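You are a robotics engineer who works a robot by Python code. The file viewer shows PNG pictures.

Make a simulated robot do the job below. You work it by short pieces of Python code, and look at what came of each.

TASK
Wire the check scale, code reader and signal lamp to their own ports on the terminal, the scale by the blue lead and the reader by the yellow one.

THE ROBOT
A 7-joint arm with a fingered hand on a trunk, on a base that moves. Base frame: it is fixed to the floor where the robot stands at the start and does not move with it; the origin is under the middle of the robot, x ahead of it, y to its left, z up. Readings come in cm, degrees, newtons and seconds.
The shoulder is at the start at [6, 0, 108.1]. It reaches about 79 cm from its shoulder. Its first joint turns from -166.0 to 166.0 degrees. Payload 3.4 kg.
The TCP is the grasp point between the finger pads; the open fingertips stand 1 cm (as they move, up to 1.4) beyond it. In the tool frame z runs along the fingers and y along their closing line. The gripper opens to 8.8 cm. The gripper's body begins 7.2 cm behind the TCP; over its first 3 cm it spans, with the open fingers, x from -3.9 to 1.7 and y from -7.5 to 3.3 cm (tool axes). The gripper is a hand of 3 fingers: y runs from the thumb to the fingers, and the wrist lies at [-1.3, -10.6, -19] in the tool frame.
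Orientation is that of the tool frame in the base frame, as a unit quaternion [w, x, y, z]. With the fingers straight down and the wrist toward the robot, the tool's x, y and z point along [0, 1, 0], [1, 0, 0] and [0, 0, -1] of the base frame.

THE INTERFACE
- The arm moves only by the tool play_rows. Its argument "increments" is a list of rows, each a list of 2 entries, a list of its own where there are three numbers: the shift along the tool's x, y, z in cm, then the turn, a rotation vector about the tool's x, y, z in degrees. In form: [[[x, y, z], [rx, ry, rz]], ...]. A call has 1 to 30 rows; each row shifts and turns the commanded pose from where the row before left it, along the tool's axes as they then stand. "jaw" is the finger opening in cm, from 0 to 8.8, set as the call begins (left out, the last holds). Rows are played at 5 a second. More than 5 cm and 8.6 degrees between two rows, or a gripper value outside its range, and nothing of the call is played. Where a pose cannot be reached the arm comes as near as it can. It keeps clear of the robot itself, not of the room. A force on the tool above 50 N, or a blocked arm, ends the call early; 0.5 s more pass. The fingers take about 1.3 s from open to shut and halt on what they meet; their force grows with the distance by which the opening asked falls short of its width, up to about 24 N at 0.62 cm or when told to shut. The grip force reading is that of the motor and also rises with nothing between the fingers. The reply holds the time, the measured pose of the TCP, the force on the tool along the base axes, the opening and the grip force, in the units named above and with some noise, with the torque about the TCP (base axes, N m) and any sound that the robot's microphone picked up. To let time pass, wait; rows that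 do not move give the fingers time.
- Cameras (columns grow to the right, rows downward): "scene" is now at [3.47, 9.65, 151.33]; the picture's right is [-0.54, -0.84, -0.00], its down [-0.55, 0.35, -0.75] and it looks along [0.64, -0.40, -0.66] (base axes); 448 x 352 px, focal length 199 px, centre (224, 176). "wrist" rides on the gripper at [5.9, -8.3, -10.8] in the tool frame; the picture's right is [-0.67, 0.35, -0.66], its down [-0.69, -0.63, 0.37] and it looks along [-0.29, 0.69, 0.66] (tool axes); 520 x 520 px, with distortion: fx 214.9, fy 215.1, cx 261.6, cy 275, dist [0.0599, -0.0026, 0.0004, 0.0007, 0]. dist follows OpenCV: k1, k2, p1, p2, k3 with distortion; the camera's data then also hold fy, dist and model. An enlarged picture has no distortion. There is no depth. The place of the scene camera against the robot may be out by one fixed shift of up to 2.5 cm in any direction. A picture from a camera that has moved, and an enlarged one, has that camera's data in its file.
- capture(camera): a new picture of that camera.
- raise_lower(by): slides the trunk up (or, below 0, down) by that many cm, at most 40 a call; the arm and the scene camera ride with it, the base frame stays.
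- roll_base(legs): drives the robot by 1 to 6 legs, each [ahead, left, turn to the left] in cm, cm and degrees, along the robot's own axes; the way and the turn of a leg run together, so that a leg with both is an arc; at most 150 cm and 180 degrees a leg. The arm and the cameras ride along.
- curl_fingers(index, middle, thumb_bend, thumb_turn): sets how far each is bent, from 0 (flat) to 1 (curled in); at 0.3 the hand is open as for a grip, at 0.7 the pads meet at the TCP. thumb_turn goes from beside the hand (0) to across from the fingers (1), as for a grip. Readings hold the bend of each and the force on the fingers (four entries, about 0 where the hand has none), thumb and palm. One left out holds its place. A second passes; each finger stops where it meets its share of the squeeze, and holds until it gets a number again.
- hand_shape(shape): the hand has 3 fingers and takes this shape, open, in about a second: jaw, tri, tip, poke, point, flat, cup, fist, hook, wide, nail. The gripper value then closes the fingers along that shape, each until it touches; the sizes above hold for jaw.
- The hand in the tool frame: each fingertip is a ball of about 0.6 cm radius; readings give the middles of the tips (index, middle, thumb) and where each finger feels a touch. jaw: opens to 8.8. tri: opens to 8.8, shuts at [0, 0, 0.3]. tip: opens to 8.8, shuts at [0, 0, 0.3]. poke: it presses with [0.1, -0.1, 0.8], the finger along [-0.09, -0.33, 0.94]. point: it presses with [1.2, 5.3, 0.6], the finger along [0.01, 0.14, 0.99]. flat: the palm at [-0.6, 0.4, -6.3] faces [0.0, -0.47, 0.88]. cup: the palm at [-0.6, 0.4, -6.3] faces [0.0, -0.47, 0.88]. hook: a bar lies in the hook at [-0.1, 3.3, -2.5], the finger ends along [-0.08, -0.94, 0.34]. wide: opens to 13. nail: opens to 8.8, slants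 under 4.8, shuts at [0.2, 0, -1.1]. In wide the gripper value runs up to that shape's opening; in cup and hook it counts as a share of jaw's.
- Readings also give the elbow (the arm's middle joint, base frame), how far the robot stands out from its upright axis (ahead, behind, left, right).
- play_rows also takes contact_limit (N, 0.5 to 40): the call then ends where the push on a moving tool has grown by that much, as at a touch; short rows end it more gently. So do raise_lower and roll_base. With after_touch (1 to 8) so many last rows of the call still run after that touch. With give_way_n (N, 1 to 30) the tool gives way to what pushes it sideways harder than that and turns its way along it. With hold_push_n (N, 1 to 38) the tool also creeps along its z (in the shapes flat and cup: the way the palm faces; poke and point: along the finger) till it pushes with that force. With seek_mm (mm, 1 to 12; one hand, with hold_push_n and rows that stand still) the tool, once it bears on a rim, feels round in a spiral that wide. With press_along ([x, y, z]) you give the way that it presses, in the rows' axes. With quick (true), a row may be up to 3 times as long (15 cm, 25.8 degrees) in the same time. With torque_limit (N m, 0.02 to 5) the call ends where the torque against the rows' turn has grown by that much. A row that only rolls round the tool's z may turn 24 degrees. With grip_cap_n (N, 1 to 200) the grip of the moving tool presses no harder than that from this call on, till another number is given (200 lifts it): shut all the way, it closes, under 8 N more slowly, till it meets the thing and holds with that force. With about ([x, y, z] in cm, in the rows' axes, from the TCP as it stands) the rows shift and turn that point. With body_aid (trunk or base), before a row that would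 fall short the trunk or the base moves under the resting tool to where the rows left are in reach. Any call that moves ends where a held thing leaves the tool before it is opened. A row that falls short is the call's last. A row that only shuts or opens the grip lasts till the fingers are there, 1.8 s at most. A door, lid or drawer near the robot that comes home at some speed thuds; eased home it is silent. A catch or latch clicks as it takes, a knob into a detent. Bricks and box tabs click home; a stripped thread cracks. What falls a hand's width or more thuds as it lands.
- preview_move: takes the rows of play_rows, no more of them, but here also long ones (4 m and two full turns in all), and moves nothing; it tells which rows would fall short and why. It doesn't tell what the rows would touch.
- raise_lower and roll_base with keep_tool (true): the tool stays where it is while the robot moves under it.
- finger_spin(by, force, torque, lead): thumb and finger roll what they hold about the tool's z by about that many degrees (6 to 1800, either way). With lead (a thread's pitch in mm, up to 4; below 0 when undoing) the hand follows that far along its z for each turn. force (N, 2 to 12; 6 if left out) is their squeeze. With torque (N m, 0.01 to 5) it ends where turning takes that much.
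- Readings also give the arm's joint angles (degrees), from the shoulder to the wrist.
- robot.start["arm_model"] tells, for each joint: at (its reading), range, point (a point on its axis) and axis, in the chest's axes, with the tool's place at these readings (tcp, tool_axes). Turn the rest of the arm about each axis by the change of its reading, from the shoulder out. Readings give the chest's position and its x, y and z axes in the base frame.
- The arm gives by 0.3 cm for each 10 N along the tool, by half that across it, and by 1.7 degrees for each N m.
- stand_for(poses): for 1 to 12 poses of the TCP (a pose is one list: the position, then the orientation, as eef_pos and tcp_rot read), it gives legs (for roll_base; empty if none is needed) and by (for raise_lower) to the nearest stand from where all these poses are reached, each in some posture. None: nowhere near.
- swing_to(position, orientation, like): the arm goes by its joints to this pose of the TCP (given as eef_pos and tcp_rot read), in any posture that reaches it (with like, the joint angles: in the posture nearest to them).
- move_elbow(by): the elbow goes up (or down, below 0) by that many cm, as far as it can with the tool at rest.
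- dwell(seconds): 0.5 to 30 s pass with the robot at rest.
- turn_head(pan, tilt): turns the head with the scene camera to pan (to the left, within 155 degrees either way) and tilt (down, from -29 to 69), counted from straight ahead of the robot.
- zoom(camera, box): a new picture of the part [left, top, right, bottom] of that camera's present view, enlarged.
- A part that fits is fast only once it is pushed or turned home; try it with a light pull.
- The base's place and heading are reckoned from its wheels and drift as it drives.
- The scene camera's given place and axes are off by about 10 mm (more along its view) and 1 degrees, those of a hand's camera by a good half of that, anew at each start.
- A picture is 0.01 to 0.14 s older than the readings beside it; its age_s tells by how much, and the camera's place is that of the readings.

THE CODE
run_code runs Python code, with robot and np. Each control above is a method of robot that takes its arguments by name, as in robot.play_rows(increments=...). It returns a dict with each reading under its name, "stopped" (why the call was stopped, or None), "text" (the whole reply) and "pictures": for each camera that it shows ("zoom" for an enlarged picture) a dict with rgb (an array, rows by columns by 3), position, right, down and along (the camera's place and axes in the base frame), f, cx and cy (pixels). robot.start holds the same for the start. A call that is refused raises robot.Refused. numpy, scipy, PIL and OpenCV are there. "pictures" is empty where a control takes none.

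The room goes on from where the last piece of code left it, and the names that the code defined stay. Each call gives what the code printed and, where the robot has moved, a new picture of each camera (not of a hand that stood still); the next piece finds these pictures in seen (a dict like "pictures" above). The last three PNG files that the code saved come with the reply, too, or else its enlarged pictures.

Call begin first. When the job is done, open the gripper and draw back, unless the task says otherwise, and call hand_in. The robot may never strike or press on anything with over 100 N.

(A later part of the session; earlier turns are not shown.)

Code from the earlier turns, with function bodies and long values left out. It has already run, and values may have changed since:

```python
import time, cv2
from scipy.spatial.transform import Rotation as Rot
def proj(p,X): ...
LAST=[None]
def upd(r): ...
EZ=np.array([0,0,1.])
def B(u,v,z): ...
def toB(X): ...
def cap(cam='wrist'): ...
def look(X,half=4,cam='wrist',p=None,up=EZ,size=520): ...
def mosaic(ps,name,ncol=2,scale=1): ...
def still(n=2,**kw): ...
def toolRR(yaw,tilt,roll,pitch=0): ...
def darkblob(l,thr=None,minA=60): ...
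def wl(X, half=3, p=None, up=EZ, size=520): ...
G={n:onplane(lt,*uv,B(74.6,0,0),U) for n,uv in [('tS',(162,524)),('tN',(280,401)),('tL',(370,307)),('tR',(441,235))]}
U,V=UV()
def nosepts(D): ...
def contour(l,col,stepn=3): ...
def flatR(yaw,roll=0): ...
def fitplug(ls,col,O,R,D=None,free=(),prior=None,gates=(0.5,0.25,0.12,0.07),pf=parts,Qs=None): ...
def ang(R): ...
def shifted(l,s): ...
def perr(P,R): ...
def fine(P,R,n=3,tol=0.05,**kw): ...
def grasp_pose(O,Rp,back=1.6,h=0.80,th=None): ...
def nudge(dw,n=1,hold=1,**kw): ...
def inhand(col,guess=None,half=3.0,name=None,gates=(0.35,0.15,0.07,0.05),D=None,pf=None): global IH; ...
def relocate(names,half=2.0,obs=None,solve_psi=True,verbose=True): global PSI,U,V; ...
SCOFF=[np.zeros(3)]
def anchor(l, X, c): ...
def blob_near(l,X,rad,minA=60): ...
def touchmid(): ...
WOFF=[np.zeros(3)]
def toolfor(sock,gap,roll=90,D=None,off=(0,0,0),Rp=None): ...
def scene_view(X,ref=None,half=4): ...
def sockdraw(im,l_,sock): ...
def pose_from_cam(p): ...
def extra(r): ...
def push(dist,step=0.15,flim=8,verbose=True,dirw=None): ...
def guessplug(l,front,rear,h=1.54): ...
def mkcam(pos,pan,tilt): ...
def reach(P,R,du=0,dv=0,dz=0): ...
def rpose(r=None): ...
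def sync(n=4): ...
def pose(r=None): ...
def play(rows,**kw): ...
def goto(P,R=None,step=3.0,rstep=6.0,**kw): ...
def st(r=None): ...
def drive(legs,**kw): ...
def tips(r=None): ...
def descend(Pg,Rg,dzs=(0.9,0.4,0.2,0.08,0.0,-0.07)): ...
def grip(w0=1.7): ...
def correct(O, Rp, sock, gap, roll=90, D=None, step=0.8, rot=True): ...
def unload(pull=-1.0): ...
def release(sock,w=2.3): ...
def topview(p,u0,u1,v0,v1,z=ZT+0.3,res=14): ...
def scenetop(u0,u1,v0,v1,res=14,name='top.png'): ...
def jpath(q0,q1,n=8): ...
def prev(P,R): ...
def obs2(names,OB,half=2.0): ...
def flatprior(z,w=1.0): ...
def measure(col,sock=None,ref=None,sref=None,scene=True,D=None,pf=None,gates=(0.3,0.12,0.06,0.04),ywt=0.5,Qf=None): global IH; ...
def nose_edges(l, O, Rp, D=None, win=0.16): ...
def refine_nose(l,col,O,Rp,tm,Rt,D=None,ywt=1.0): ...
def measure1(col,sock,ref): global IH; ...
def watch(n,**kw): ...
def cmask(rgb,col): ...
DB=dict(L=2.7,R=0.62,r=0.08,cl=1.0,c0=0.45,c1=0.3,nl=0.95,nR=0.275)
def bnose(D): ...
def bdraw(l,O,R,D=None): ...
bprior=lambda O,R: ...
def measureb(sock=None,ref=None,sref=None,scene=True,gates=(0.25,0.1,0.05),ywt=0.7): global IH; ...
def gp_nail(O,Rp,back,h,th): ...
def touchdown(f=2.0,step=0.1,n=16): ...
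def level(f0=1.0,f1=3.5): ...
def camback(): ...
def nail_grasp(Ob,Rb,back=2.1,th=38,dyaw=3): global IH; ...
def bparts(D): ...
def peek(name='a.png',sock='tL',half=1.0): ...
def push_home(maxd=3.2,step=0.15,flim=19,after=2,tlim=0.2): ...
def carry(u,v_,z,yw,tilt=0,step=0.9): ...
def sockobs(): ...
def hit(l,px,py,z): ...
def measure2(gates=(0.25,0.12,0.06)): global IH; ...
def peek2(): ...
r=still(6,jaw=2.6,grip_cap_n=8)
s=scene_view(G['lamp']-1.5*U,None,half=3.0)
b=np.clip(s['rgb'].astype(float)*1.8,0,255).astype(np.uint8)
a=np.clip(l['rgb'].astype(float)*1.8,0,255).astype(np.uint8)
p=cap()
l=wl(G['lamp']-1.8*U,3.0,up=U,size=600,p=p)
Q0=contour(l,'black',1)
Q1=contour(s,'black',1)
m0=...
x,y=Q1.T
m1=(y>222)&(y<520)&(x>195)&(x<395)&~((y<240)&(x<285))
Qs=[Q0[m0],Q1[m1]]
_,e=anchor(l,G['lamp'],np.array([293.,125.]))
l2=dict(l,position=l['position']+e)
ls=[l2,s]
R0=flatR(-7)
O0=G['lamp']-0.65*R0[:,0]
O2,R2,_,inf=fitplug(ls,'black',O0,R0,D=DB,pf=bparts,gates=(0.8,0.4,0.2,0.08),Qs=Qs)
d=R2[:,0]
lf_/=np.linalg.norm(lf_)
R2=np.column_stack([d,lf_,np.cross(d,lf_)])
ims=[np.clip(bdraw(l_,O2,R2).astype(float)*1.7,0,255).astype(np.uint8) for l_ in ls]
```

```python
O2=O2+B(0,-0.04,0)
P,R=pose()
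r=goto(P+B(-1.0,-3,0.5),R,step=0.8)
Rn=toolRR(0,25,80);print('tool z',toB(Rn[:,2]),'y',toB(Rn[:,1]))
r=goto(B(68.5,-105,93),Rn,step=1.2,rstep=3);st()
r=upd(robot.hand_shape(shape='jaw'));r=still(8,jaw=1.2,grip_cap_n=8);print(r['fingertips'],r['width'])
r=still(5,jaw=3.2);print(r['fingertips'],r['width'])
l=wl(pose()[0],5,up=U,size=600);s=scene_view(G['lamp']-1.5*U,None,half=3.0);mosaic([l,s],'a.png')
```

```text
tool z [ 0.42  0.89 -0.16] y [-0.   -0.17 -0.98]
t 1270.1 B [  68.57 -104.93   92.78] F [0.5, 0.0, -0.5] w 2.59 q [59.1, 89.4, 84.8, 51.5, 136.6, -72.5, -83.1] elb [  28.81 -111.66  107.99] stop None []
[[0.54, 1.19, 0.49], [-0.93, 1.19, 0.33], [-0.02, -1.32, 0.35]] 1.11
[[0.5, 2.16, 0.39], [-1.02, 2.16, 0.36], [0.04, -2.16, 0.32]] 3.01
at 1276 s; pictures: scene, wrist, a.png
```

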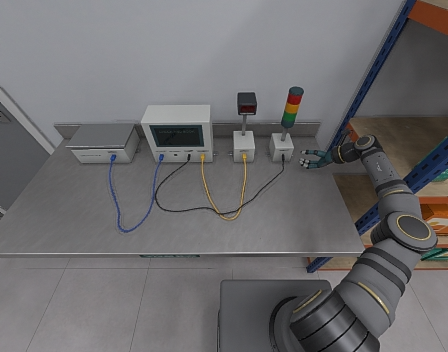

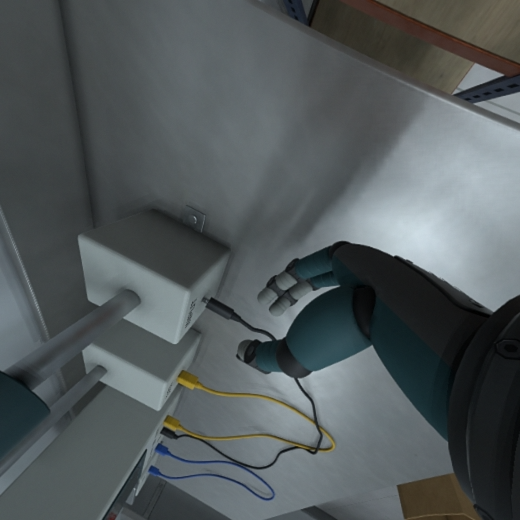

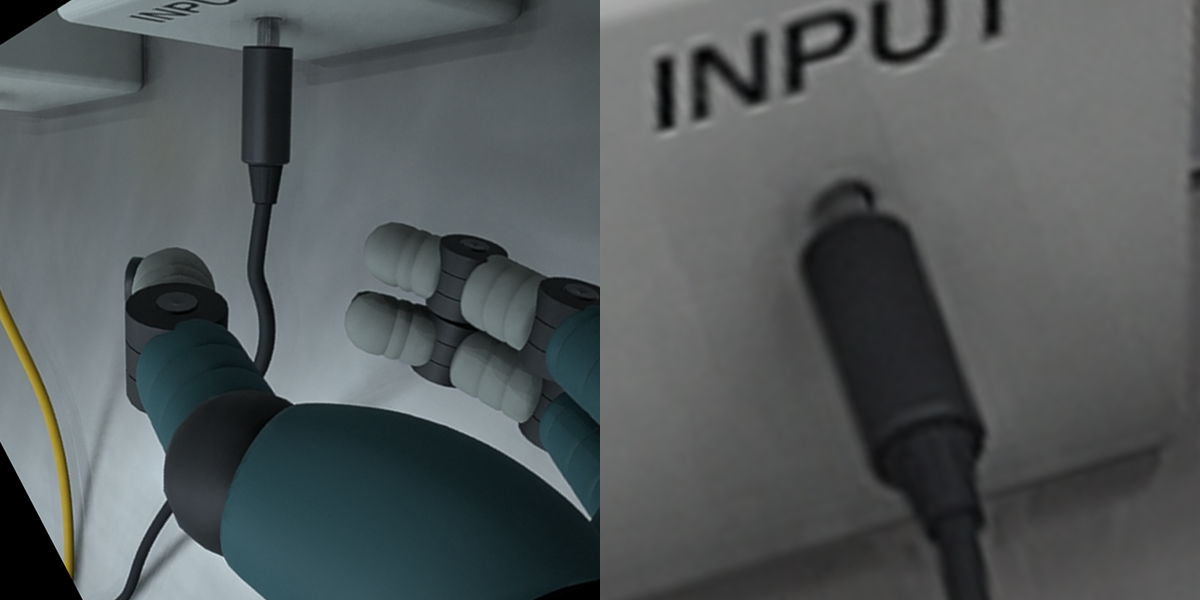

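```python
d=R2[:,0].copy();ax=np.cross(U,d);dR=Rot.from_rotvec(ax/np.linalg.norm(ax)*np.arcsin(np.linalg.norm(ax))).as_matrix()
Rn=toolRR(0,22,72);Rg=dR@Rn;Tp=np.array([0,-0.06,0.1])
Pg=O2-1.63*d-Rg@Tp
Pfin=G['lamp']-1.63*U-Rn@Tp
print(toB(Pg),toB(Pfin),reach(Pfin,Rn));prev(Pfin+0.8*U,Rn)
r=still(3,jaw=2.6)
side=Rg@np.array([-np.sin(np.radians(22)),0,np.cos(np.radians(22))])
r=goto(Pg-WOFF[0]-3.2*side,Rg,step=1,rstep=3);r=still(2);st()
def viewplug(half=3.0):
    global WOFF
    p=cap();l=wl(G['lamp']-1.8*U,half,up=U,size=600,p=p);s=scene_view(G['lamp']-1.5*U,None,half=half)
    l['position']=l['position']+WOFF[0]
    ims=[np.clip(bdraw(l_,O2,R2).astype(float)*1.7,0,255).astype(np.uint8) for l_ in (l,s)]
    P,R=rpose()
    for im,l_ in zip(ims,(l,s)):
        for t in LAST[0]['fingertips']:
            c=proj(l_,P+WOFF[0]+R@np.array(t));cv2.circle(im,(int(c[0]),int(c[1])),4,(0,255,0),-1)
    mosaic(ims,'a.png');return l,s
l,s=viewplug(3.5)
```

```text
[ 72.27 -98.92  88.24] [ 72.92 -99.27  88.48] 55.96603850470149
['every row is in reach']
t 1279.0 B [  71.79 -101.74   89.22] F [0.1, -0.2, 0.7] w 2.72 q [56.3, 88.6, 79.6, 58.9, 129.4, -57.4, -74.9] elb [  30.09 -110.85  107.89] stop None []
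at 1279 s; pictures: scene, wrist, a.png
```

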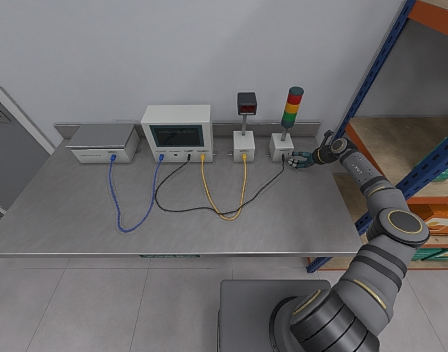

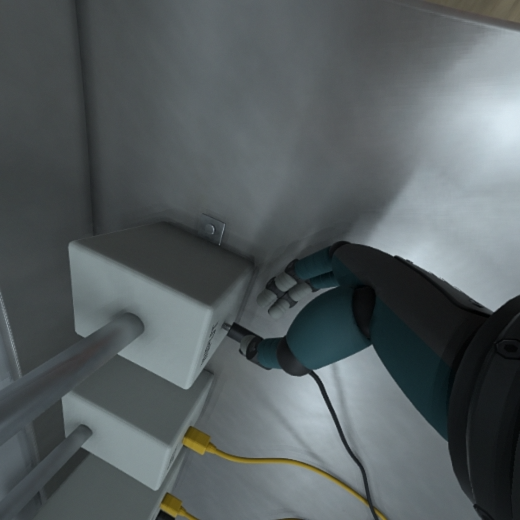

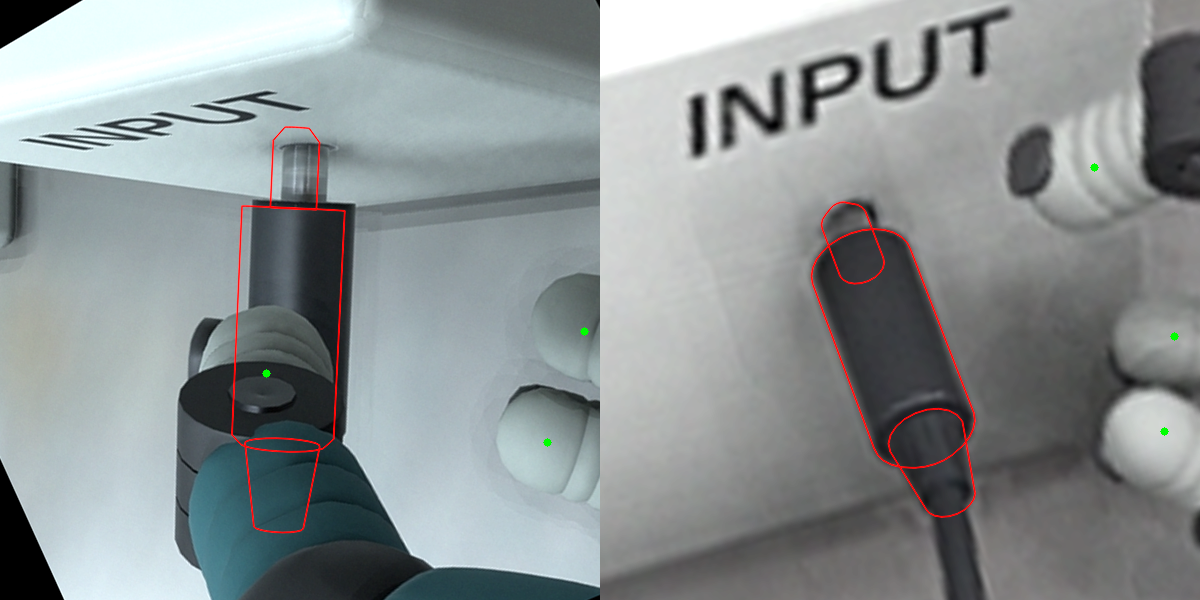

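```python
r=goto(Pg-WOFF[0]+B(0.03,-0.03,-0.04),Rg,step=0.5,rstep=3);r=still(3);st();print(r['finger forces'],r['mean force'])
r=still(4,jaw=2.0);print(r['finger forces'],r['fingertips'])
l,s=viewplug(3.0)
```

```text
t 1281.6 B [ 72.28 -98.82  88.09] F [0.4, 0.6, 1.1] w 2.72 q [54.8, 88.8, 78.3, 62.1, 128.0, -53.5, -71.2] elb [  30.34 -110.18  107.74] stop None []
[0.1, 0.1, 0.1, 0.0, 0.0, 0.0] [-0.16, -0.27, -0.1]
[0.0, 0.0, 0.0, 0.1, 0.1, 0.0] [[0.43, 1.54, 0.45], [-0.89, 1.69, 0.38], [0.0, -1.63, 0.31]]
at 1283 s; pictures: scene, wrist, a.png
```

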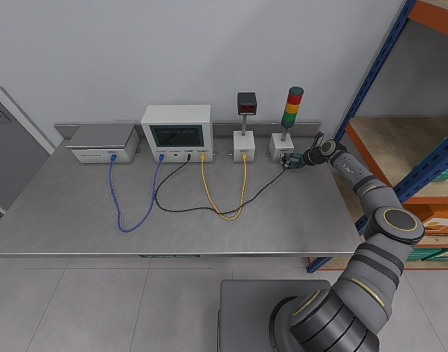

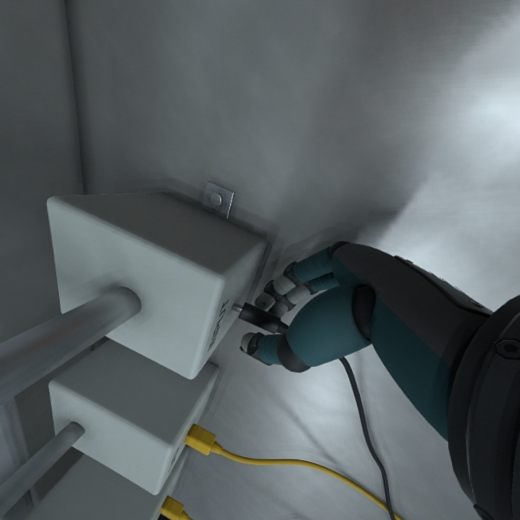

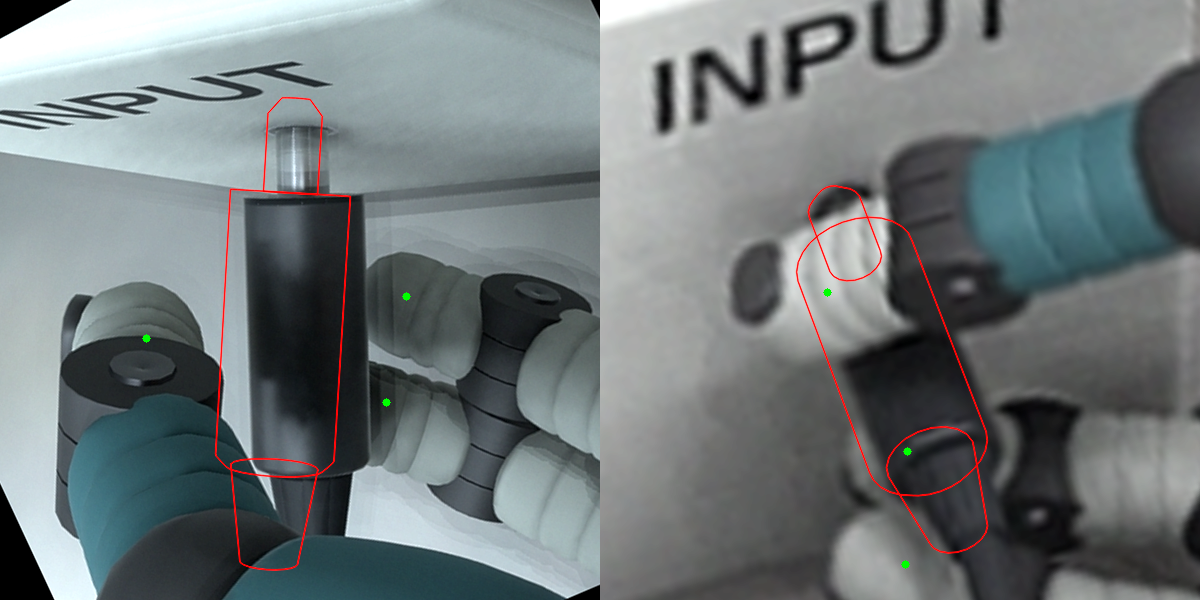

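```python
r=nudge(B(0,-0.12,-0.12),1,hold=2)
r=still(8,jaw=0,grip_cap_n=1.5);print(r['finger forces'],r['fingertips'],r.get('touch'),toB(np.array(r['mean force'])))
r=still(6,grip_cap_n=5);print(r['finger forces'],r['fingertips'],r.get('touch'),toB(np.array(r['mean force'])))
l,s=viewplug(3.0)
```

```text
[2.4, 0.1, 0.1, 0.0, 1.9, 0.1] [[0.42, 0.79, 0.4], [-0.8, 0.72, 0.35], [-0.05, -1.1, 0.27]] [[0.47, 0.44, 0.21], None, [0.06, -0.58, 0.05]] [-0.12 -0.12 -0.03]
[2.7, 0.0, 0.0, 0.0, 2.4, 0.0] [[0.5, 0.73, 0.36], [-0.93, 0.49, 0.23], [0.02, -0.76, 0.17]] [[0.55, 0.48, -0.1], None, [0.18, -0.43, -0.27]] [-0.62  0.42  0.  ]
at 1288 s; pictures: scene, wrist, a.png
```

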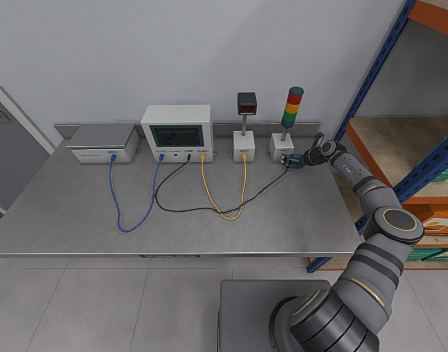

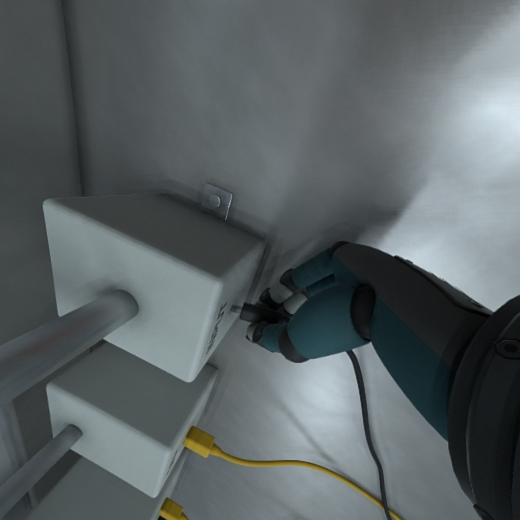

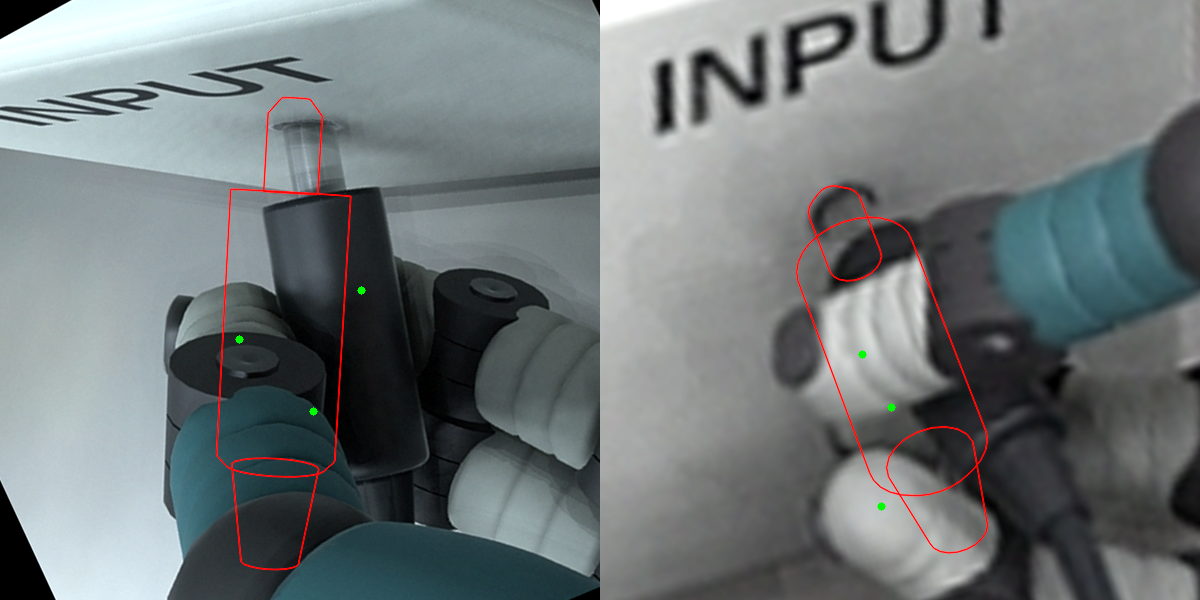

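```python
P,R=pose()
r=goto(P+B(0.05,0.22,0.3),Rn,step=0.15,rstep=2);r=still(2);print(r['finger forces'],r['fingertips'],toB(np.array(r['mean force'])))
r=still(5,jaw=2.4);print(r['finger forces'],r['fingertips'])
side=Rn@np.array([-np.sin(np.radians(22)),0,np.cos(np.radians(22))])
r=nudge(-0.6*side,3,hold=4);print(r['finger forces'],toB(np.array(r['mean force'])),toB(rpose()[0]))
R2=flatR(0);O2=G['lamp']-0.65*U
l,s=viewplug(3.0)
```

```text
[2.1, 0.0, 0.1, 0.0, 1.3, 0.1] [[0.49, 0.61, 0.35], [-0.93, 0.49, 0.23], [0.1, -0.64, 0.15]] [-1.12 -0.09 -1.07]
[0.0, 0.1, 0.0, 0.0, 0.1, 0.1] [[0.47, 1.86, 0.35], [-0.85, 1.78, 0.3], [-0.04, -1.86, 0.19]]
[0.1, 0.1, 0.0, 0.0, 0.1, 0.0] [ 0.31 -0.18 -0.19] [ 72.31 -99.31  88.49]
at 1293 s; pictures: scene, wrist, a.png
```

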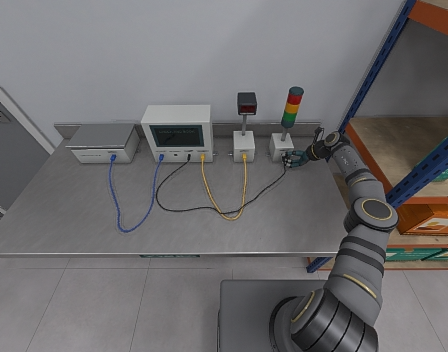

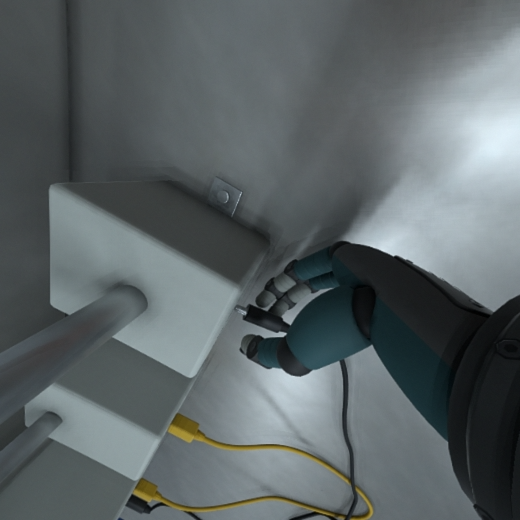

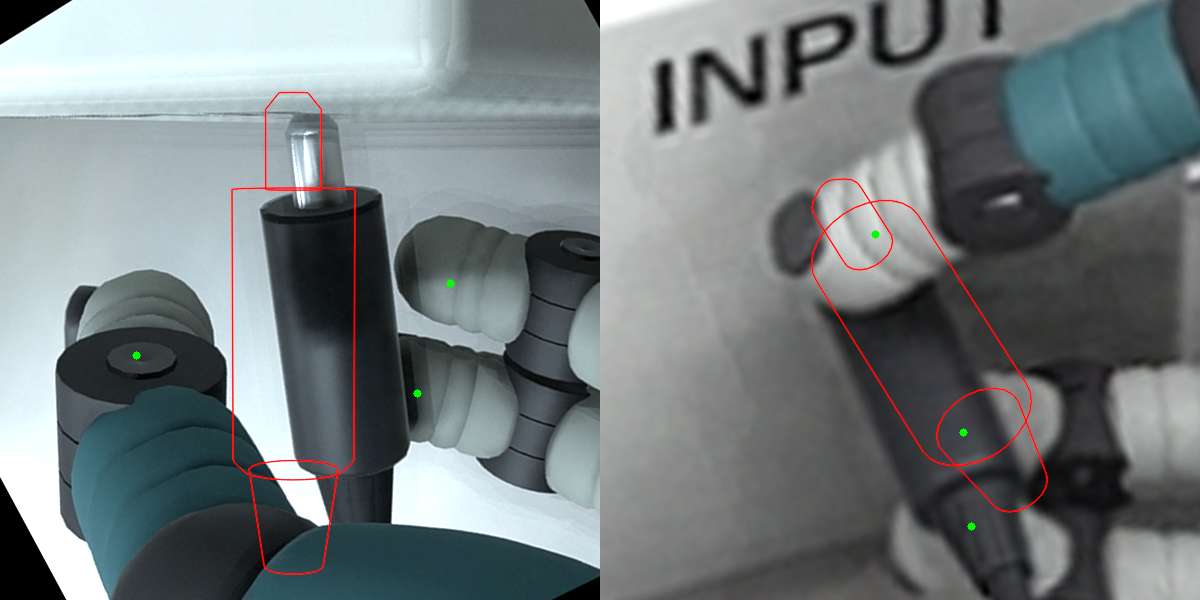

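```python
Q0=contour(l,'black',1);Q1=contour(s,'black',1)
x,y=Q0.T;m0=((y<330)&(y>184)&(x>250)&(x<398)&~((x>290)&(x<348)&(y<215))&((x<280)|(x>378)|(y<200)))|((y>=330)&(y<470)&(x>272)&(x<305))|((y>445)&(y<515)&(x>385)&(x<415))
x,y=Q1.T;m1=((y>310)&(y<500)&(x>210)&(x<(235+(y-310)*0.5)))|((y>290)&(y<360)&(x>325)&(x<385))
Qs=[Q0[m0],Q1[m1]]
DS=dict(DB,R=0.59)
R0=Rot.from_rotvec(-np.radians(15)*V).as_matrix()@flatR(-5);O0=G['lamp']-0.9*R0[:,0]
O2,R2,_,inf=fitplug([l,s],'black',O0,R0,D=DS,pf=bparts,gates=(0.8,0.4,0.2,0.08),Qs=Qs)
d=R2[:,0];lf_=np.cross(EZ,d);lf_/=np.linalg.norm(lf_);R2=np.column_stack([d,lf_,np.cross(d,lf_)])
print(inf,ang(R2),'tip-socket',toB(O2+0.95*d-G['lamp']),'O',toB(O2-G['lamp']))
P,R=rpose();R=pose()[1];P=P+WOFF[0]
print('in tool: O',R.T@(O2-P),'dir',R.T@d)
for b_ in (1,1.5,2,2.5,2.8): print(b_,R.T@(O2-b_*d-P))
for t in LAST[0]['fingertips']: print('tip in plug frame',R2.T@(P+R@np.array(t)-O2))
ims=[np.clip(bdraw(l_,O2,R2).astype(float)*1.7,0,255).astype(np.uint8) for l_ in (l,s)]
for im,Q in zip(ims,Qs):
    for q in Q[::5]: cv2.circle(im,(int(q[0]),int(q[1])),1,(0,255,0),-1)
mosaic(ims,'m.png')
```

```text
[(635, 0.03), (199, 0.012)] [-1.28 14.71 -0.  ] tip-socket [ 0.12 -0.07 -0.14] O [-0.8  -0.05 -0.38]
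in tool: O [1.25 0.25 0.76] dir [ 0.93 -0.23  0.27]
1 [0.32 0.49 0.49]
1.5 [-0.15  0.6   0.35]
2 [-0.62  0.72  0.22]
2.5 [-1.08  0.84  0.08]
2.8 [-1.36  0.91  0.  ]
tip in plug frame [-1.22 -0.6  -1.23]
tip in plug frame [-2.44 -0.18 -0.98]
tip in plug frame [-0.86  0.58  2.32]
at 1293 s; pictures: m.png
```

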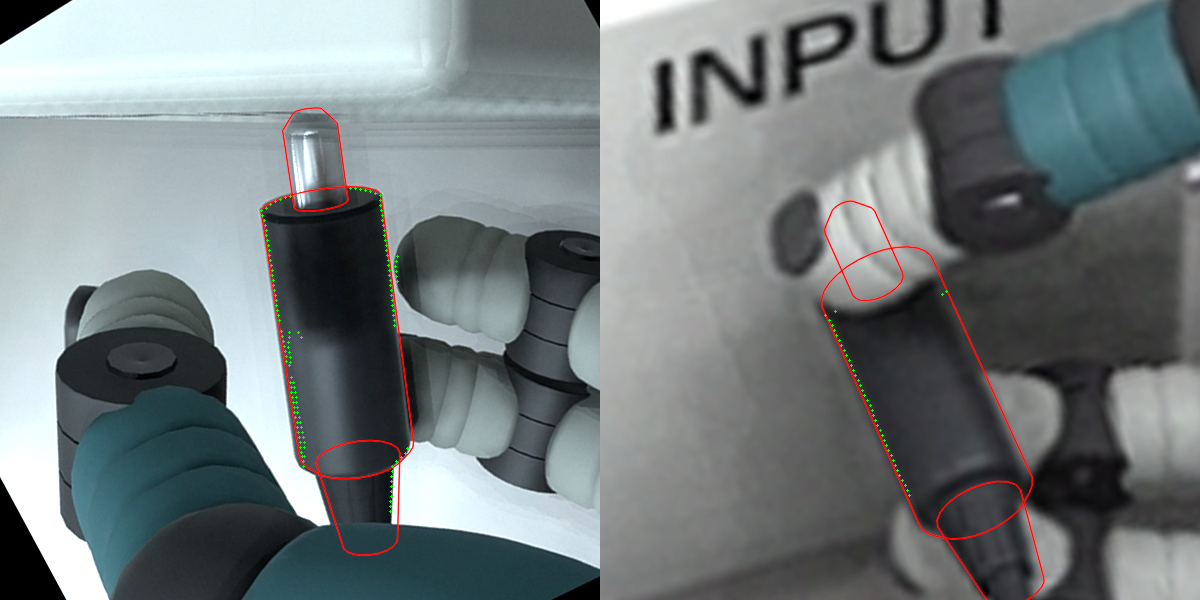

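```python
r=still(4,jaw=0,grip_cap_n=2)
for i in range(4):
    r=still(2);print(r['finger forces'],r['fingertips'],r.get('touch'),toB(np.array(r['mean force'])))
R2=flatR(0);O2=G['lamp']-0.65*U
l,s=viewplug(3.0)
```

```text
[0.8, 1.8, 0.1, 0.0, 3.3, 0.1] [[0.52, 1.0, 0.26], [-1.08, 0.97, 0.36], [-0.01, -1.24, 0.25]] [[0.51, 0.46, 0.34], [-0.95, 0.46, 0.26], [0.03, -0.73, 0.32]] [0.04 0.25 0.68]
[0.8, 1.8, 0.0, 0.0, 3.2, 0.0] [[0.52, 1.0, 0.26], [-1.08, 0.97, 0.36], [-0.01, -1.24, 0.25]] [[0.43, 0.57, 0.42], [-0.93, 0.56, 0.33], [-0.03, -0.66, 0.33]] [-0.13  0.21  0.63]
[0.8, 1.8, 0.0, 0.0, 3.2, 0.0] [[0.52, 1.0, 0.26], [-1.08, 0.97, 0.36], [-0.01, -1.24, 0.25]] [[0.46, 0.44, 0.47], [-0.89, 0.53, 0.28], [-0.06, -0.67, 0.31]] [-0.1   0.14  0.52]
[0.8, 1.8, 0.0, 0.0, 3.3, 0.0] [[0.52, 1.0, 0.26], [-1.08, 0.97, 0.36], [-0.01, -1.24, 0.25]] [[0.41, 0.47, 0.36], [-0.88, 0.48, 0.34], [-0.05, -0.62, 0.31]] [ 0.21 -0.16  0.09]
at 1297 s; pictures: scene, wrist, a.png
```

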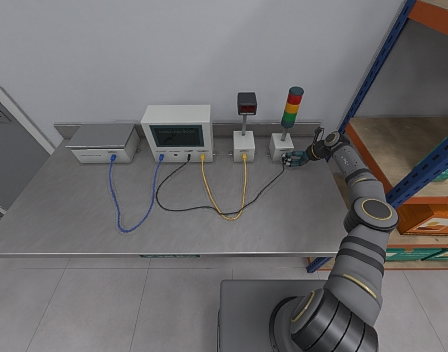

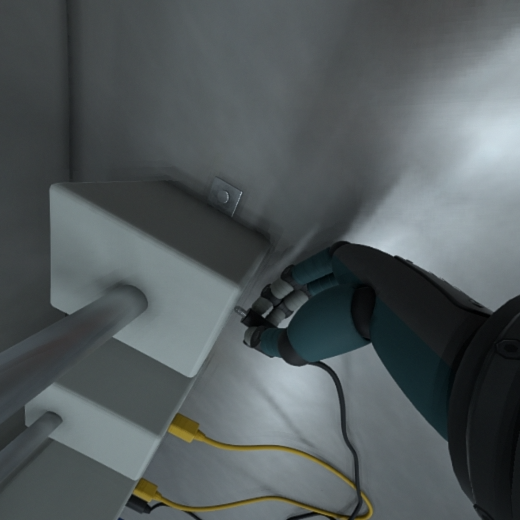

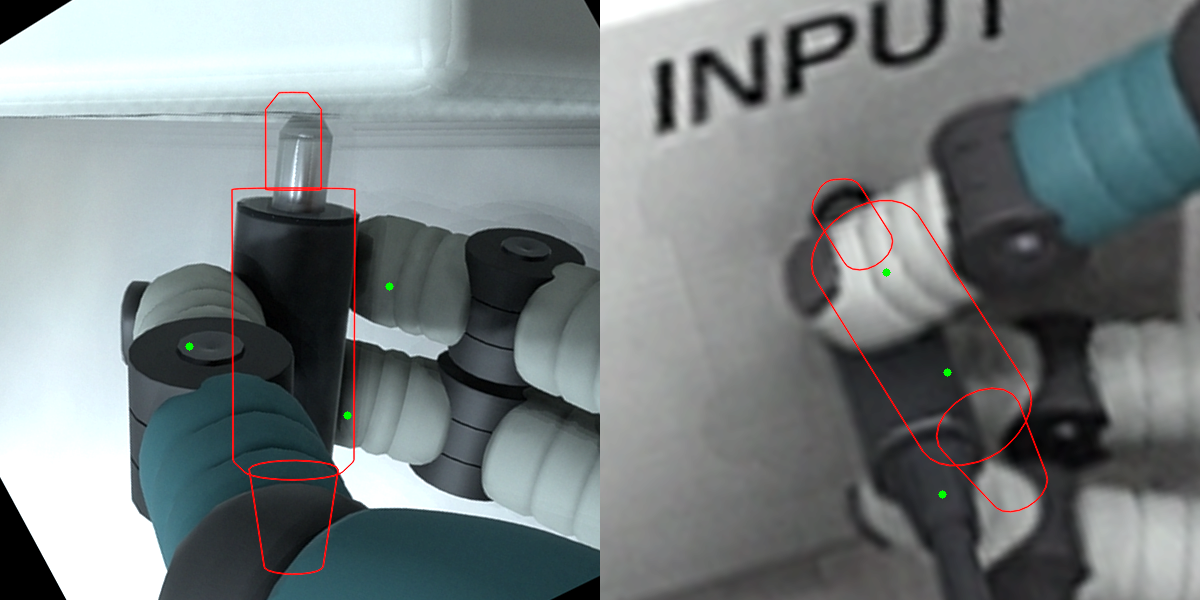

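```python
for c in (4,7,10):
    r=still(5,grip_cap_n=c);print(c,r['finger forces'],r['fingertips'],r.get('touch'),toB(np.array(r['mean force'])))
    gap=r['fingertips'][0][1]-r['fingertips'][2][1]
    if gap<1.9: break
r=nudge(-1.5*U,5,hold=3);print(r['finger forces'],r['fingertips'],r.get('touch'))
R2=flatR(-12);O2=G['lamp']-2.4*U+0.15*V
l,s=viewplug(3.5)
```

```text
4 [1.9, 2.6, 0.1, 0.1, 4.8, 0.2] [[0.47, 0.96, 0.36], [-0.86, 0.91, 0.4], [-0.01, -1.24, 0.25]] [[0.49, 0.5, 0.25], [-0.9, 0.61, 0.28], [-0.01, -0.63, 0.27]] [-0.19  0.32  0.21]
7 [3.7, 3.4, 0.1, 0.1, 7.9, 0.0] [[0.47, 0.96, 0.36], [-0.86, 0.91, 0.4], [-0.02, -1.03, 0.28]] [[0.51, 0.49, 0.39], [-0.91, 0.48, 0.2], [-0.02, -0.67, 0.28]] [-0.04 -0.1   0.65]
10 [5.0, 4.4, 0.1, 0.0, 10.1, 0.1] [[0.47, 0.96, 0.36], [-0.99, 0.89, 0.31], [-0.02, -1.03, 0.28]] [[0.47, 0.5, 0.34], [-0.9, 0.49, 0.14], [-0.06, -0.7, 0.34]] [-0.06 -0.13  0.72]
[5.2, 4.3, 0.0, 0.0, 9.6, 0.1] [[0.47, 0.96, 0.36], [-0.99, 0.89, 0.31], [-0.02, -1.03, 0.28]] [[0.49, 0.62, 0.36], [-0.88, 0.52, 0.24], [0.01, -0.64, 0.3]]
at 1302 s; pictures: scene, wrist, a.png
```

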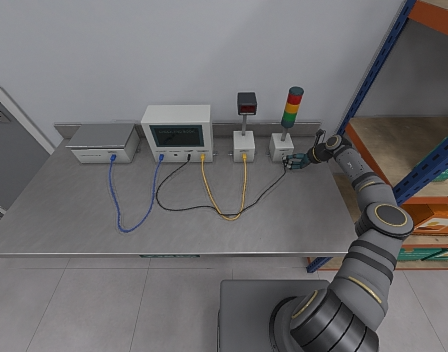

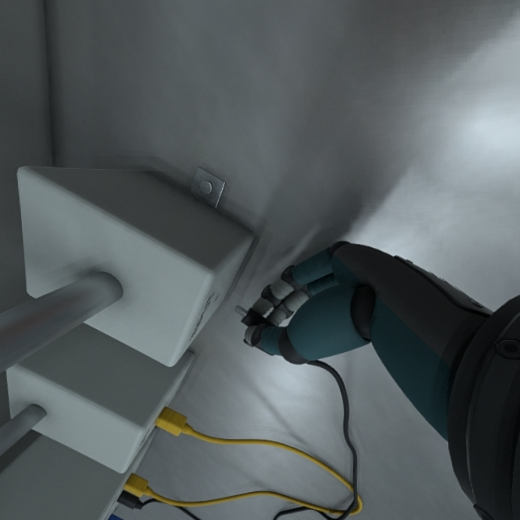

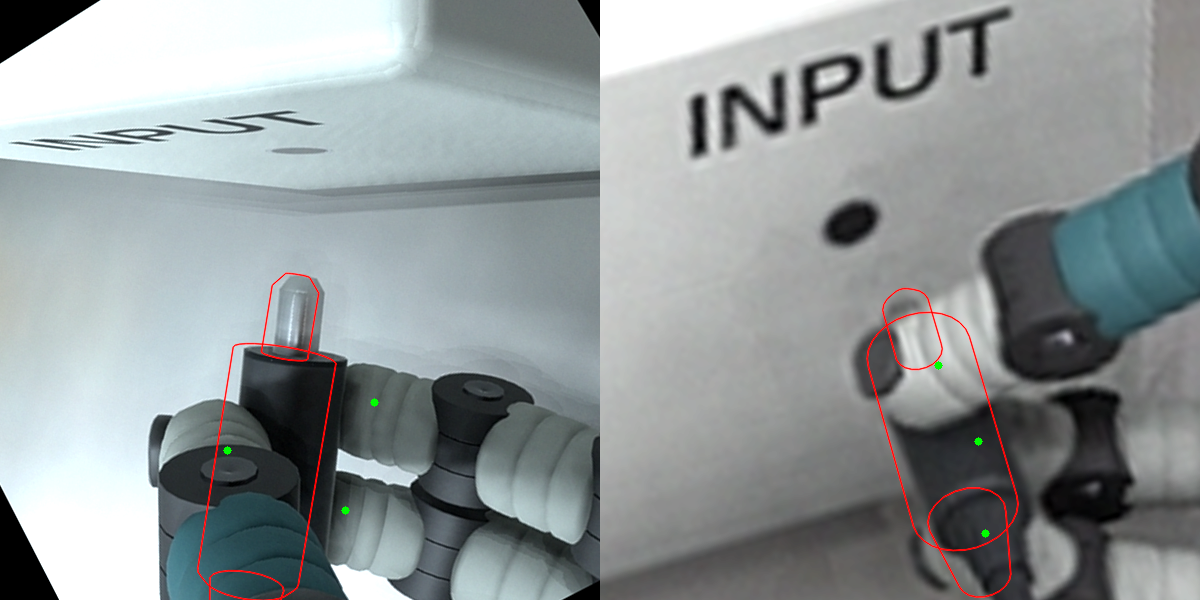

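```python
Q0=contour(l,'black',1);Q1=contour(s,'black',1)
x,y=Q0.T;m0=((y<400)&(y>340)&(x>232)&(x<252))|((y>342)&(y<362)&(x>240)&(x<348)&~((x>270)&(x<322)))|((y>356)&(y<530)&(x>325)&(x<352))
x,y=Q1.T;m1=((y>425)&(y<510)&(x>285)&(x<330))|((y>545)&(y<595)&(x>350)&(x<385))|((y>535)&(y<595)&(x>415)&(x<440))
Qs=[Q0[m0],Q1[m1]]
_,e=anchor(dict(l,position=l['position']-WOFF[0]),G['lamp'],np.array([299.,151.]));print(toB(e),toB(WOFF[0]))
P,R=rpose();R=pose()[1];P=P+WOFF[0]
def prior3(O_,R_):
    out=[]
    for t in ([0.47,-0.07,0.40],[-0.95,-0.1,0.1]):
        X=P+R@np.array(t);w=X-(O_+R_[:,0]*(R_[:,0]@(X-O_)));out+=list(0.6*w)
    return np.array(out)
O3,R3,_,inf=fitplug([l,s],'black',O2+B(0,-0.05,-0.05),flatR(-9),D=DS,pf=bparts,gates=(0.3,0.15,0.08),Qs=Qs,prior=prior3)
d=R3[:,0];lf_=np.cross(EZ,d);lf_/=np.linalg.norm(lf_);R3=np.column_stack([d,lf_,np.cross(d,lf_)])
print(inf,ang(R3),'tip-socket',toB(O3+0.95*d-G['lamp']));IH=(R.T@(O3-P),R.T@R3);print(IH[0],IH[1][:,0],prior3(O3,R3)/0.6)
ims=[np.clip(bdraw(l_,O3,R3).astype(float)*1.9,0,255).astype(np.uint8) for l_ in (l,s)]
for im,Q in zip(ims,Qs):
    for q in Q[::5]: cv2.circle(im,(int(q[0]),int(q[1])),1,(0,255,0),-1)
mosaic(ims,'m.png')
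r=nudge(-1.5*U,3)
r=drive([[5,0,0]],keep_tool=True);st();print(still(2)['finger forces'])
```

```text
[ 0.06 -0.01 -0.  ] [ 0.04 -0.05 -0.05]
[(149, 0.028), (190, 0.022)] [-8.62  0.04 -0.  ] tip-socket [-1.48 -0.04 -0.16]
[ 0.95 -0.08  0.71] [0.97 0.05 0.24] [-0.05 -0.18  0.03 -0.04 -0.15 -0.02]
base [3.11, -91.42, -5.9] [ 11.78 -90.94 107.86] None []
t 1306.1 B [ 69.42 -99.3   88.54] F [0.0, -0.6, -0.4] w 0.69 q [68.6, 86.1, 78.9, 79.6, 128.5, -58.7, -73.1] elb [  30.34 -113.96  109.11] stop None []
[5.1, 4.9, 0.1, 0.0, 9.8, 0.0]
at 1307 s; pictures: scene, wrist, m.png
```

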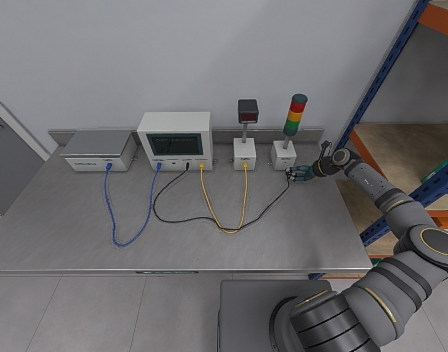

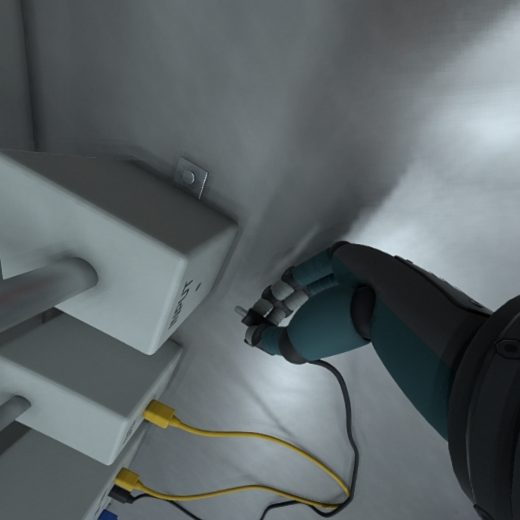

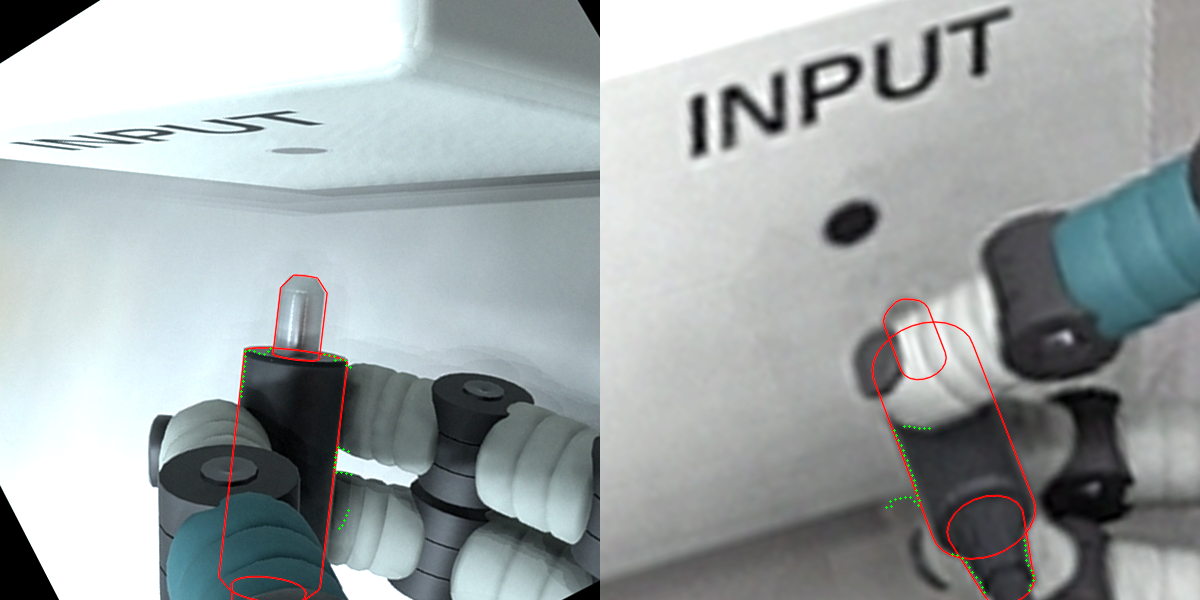

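```python
P,R=pose();O=P+WOFF[0]+R@IH[0];Rp=R@IH[1]
correct(O,Rp,'lamp',3.6,roll=10,D=DB,step=0.6);st();print(LAST[0]['finger forces'],LAST[0]['mean force'])
def anchors():
    p=cap();k=wl(G['lamp']-WOFF[0],1.2,p=p);c=darkblob(k,minA=200);im=k['rgb'].copy()
    if c is not None and np.hypot(*(c-260))<110:
        _,e=anchor(dict(k,position=k['position']+WOFF[0]),G['lamp'],c);WOFF[0]=WOFF[0]+e;print('wrist anchor',toB(WOFF[0]),c);cv2.circle(im,(int(c[0]),int(c[1])),3,(255,0,0),-1)
    else: print('no wrist anchor',c)
    return p,im
def viewheld(half=3.0):
    p,im=anchors();P,_=pose_from_cam(p);R=pose()[1];P=P+WOFF[0];O=P+R@IH[0];Rp=R@IH[1]
    l=wl(O-WOFF[0],half,up=U,size=600,p=p);l['position']=l['position']+WOFF[0]
    s=scene_view(O+0.5*U,'lamp',half=half)
    ims=[np.clip(bdraw(l_,O,Rp).astype(float)*1.8,0,255).astype(np.uint8) for l_ in (l,s)]
    for i,l_ in zip(ims,(l,s)):
        c0=proj(l_,G['lamp']);c1=proj(l_,G['lamp']-8*U);cv2.line(i,tuple(int(x) for x in c0),tuple(int(x) for x in c1),(0,255,0),1)
    print('tip-socket',toB(O+0.95*Rp[:,0]-G['lamp']),ang(Rp));mosaic(ims,'m.png');return O,Rp,l,s
O,Rp,l,s=viewheld(3.5)
```

```text
t 1308.8 B [ 68.82 -99.56  88.49] F [0.7, 1.0, 0.0] w 0.63 q [64.9, 94.4, 83.2, 65.7, 135.2, -71.2, -89.1] elb [  31.89 -113.17  105.79] stop None []
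[5.1, 4.8, 0.0, 0.0, 9.8, 0.1] [-0.32, -0.12, 0.04]
wrist anchor [ 0.03 -0.03 -0.03] [262.36 265.62]
 scene anchor [ 0.02 -0.    0.02]
tip-socket [-3.69 -0.08  0.13] [ 0. -0. 10.]
at 1309 s; pictures: scene, wrist, m.png
```

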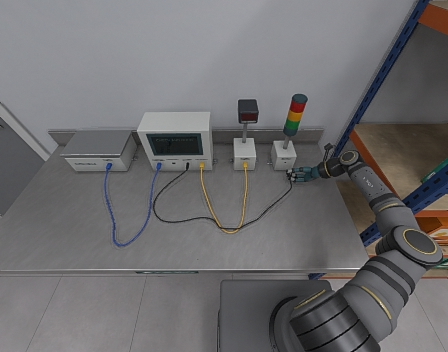

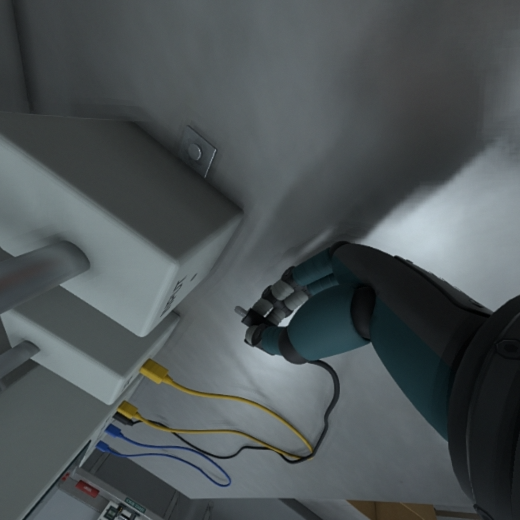

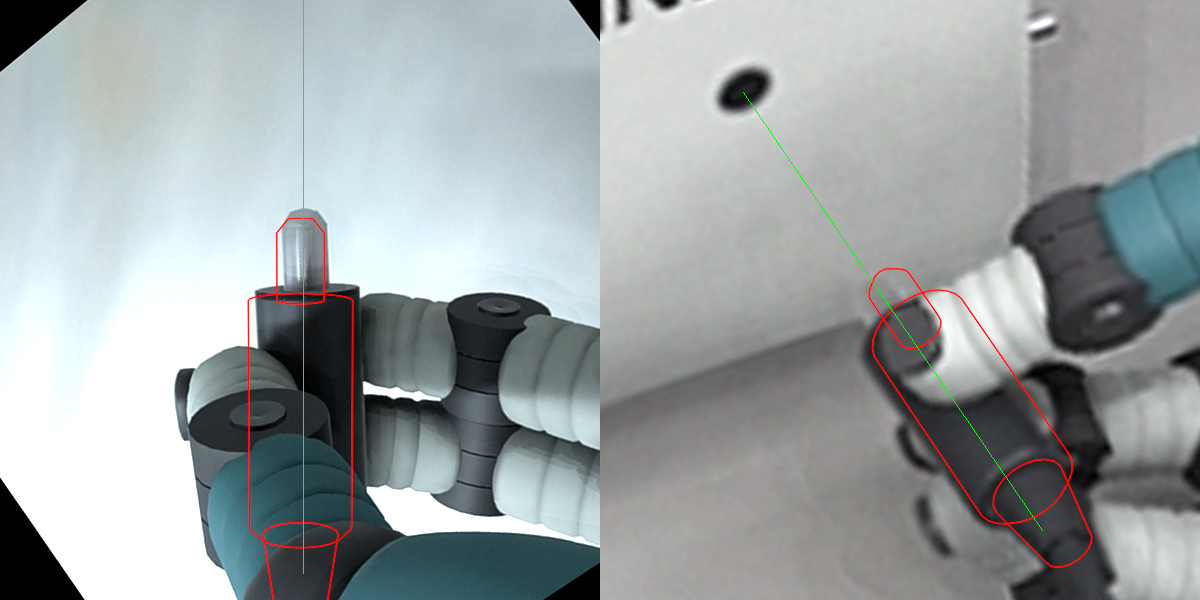

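```python
P,R=pose();tip=O+0.95*U-WOFF[0]
dR=Rot.from_rotvec(np.radians(-1.0)*EZ+np.radians(0.8)*V).as_matrix()
r=goto(tip+dR@(P-tip)+B(3.2,0.03,0.0),dR@R,step=0.5);r=still(3);st();print(r['finger forces'],r['mean force'])
def peek3():
    p=cap();k=wl(G['lamp']-WOFF[0]-0.5*U,1.5,up=U,size=600,p=p);k['position']=k['position']+WOFF[0]
    a=np.clip(k['rgb'].astype(float)*1.7,0,255).astype(np.uint8)
    s=look(G['lamp']-0.6*U-SCOFF[0],1.8,cam='scene',size=600);b=np.clip(s['rgb'].astype(float)*1.8,0,255).astype(np.uint8)
    s['position']=s['position']+SCOFF[0]
    for i,l_ in ((a,k),(b,s)):
        c0=proj(l_,G['lamp']);c1=proj(l_,G['lamp']-3*U);cv2.line(i,tuple(int(x) for x in c0),tuple(int(x) for x in c1),(0,255,0),1)
    mosaic([a,b],'a.png')
peek3()
```

```text
t 1311.4 B [ 71.95 -99.51  88.47] F [-0.4, -1.0, -0.4] w 0.66 q [55.8, 95.0, 84.3, 52.3, 136.0, -74.3, -90.8] elb [  35.15 -110.45  105.2 ] stop None []
[5.3, 4.9, 0.0, 0.0, 9.8, 0.0] [-0.18, 0.09, -0.01]
at 1311 s; pictures: scene, wrist, a.png
```

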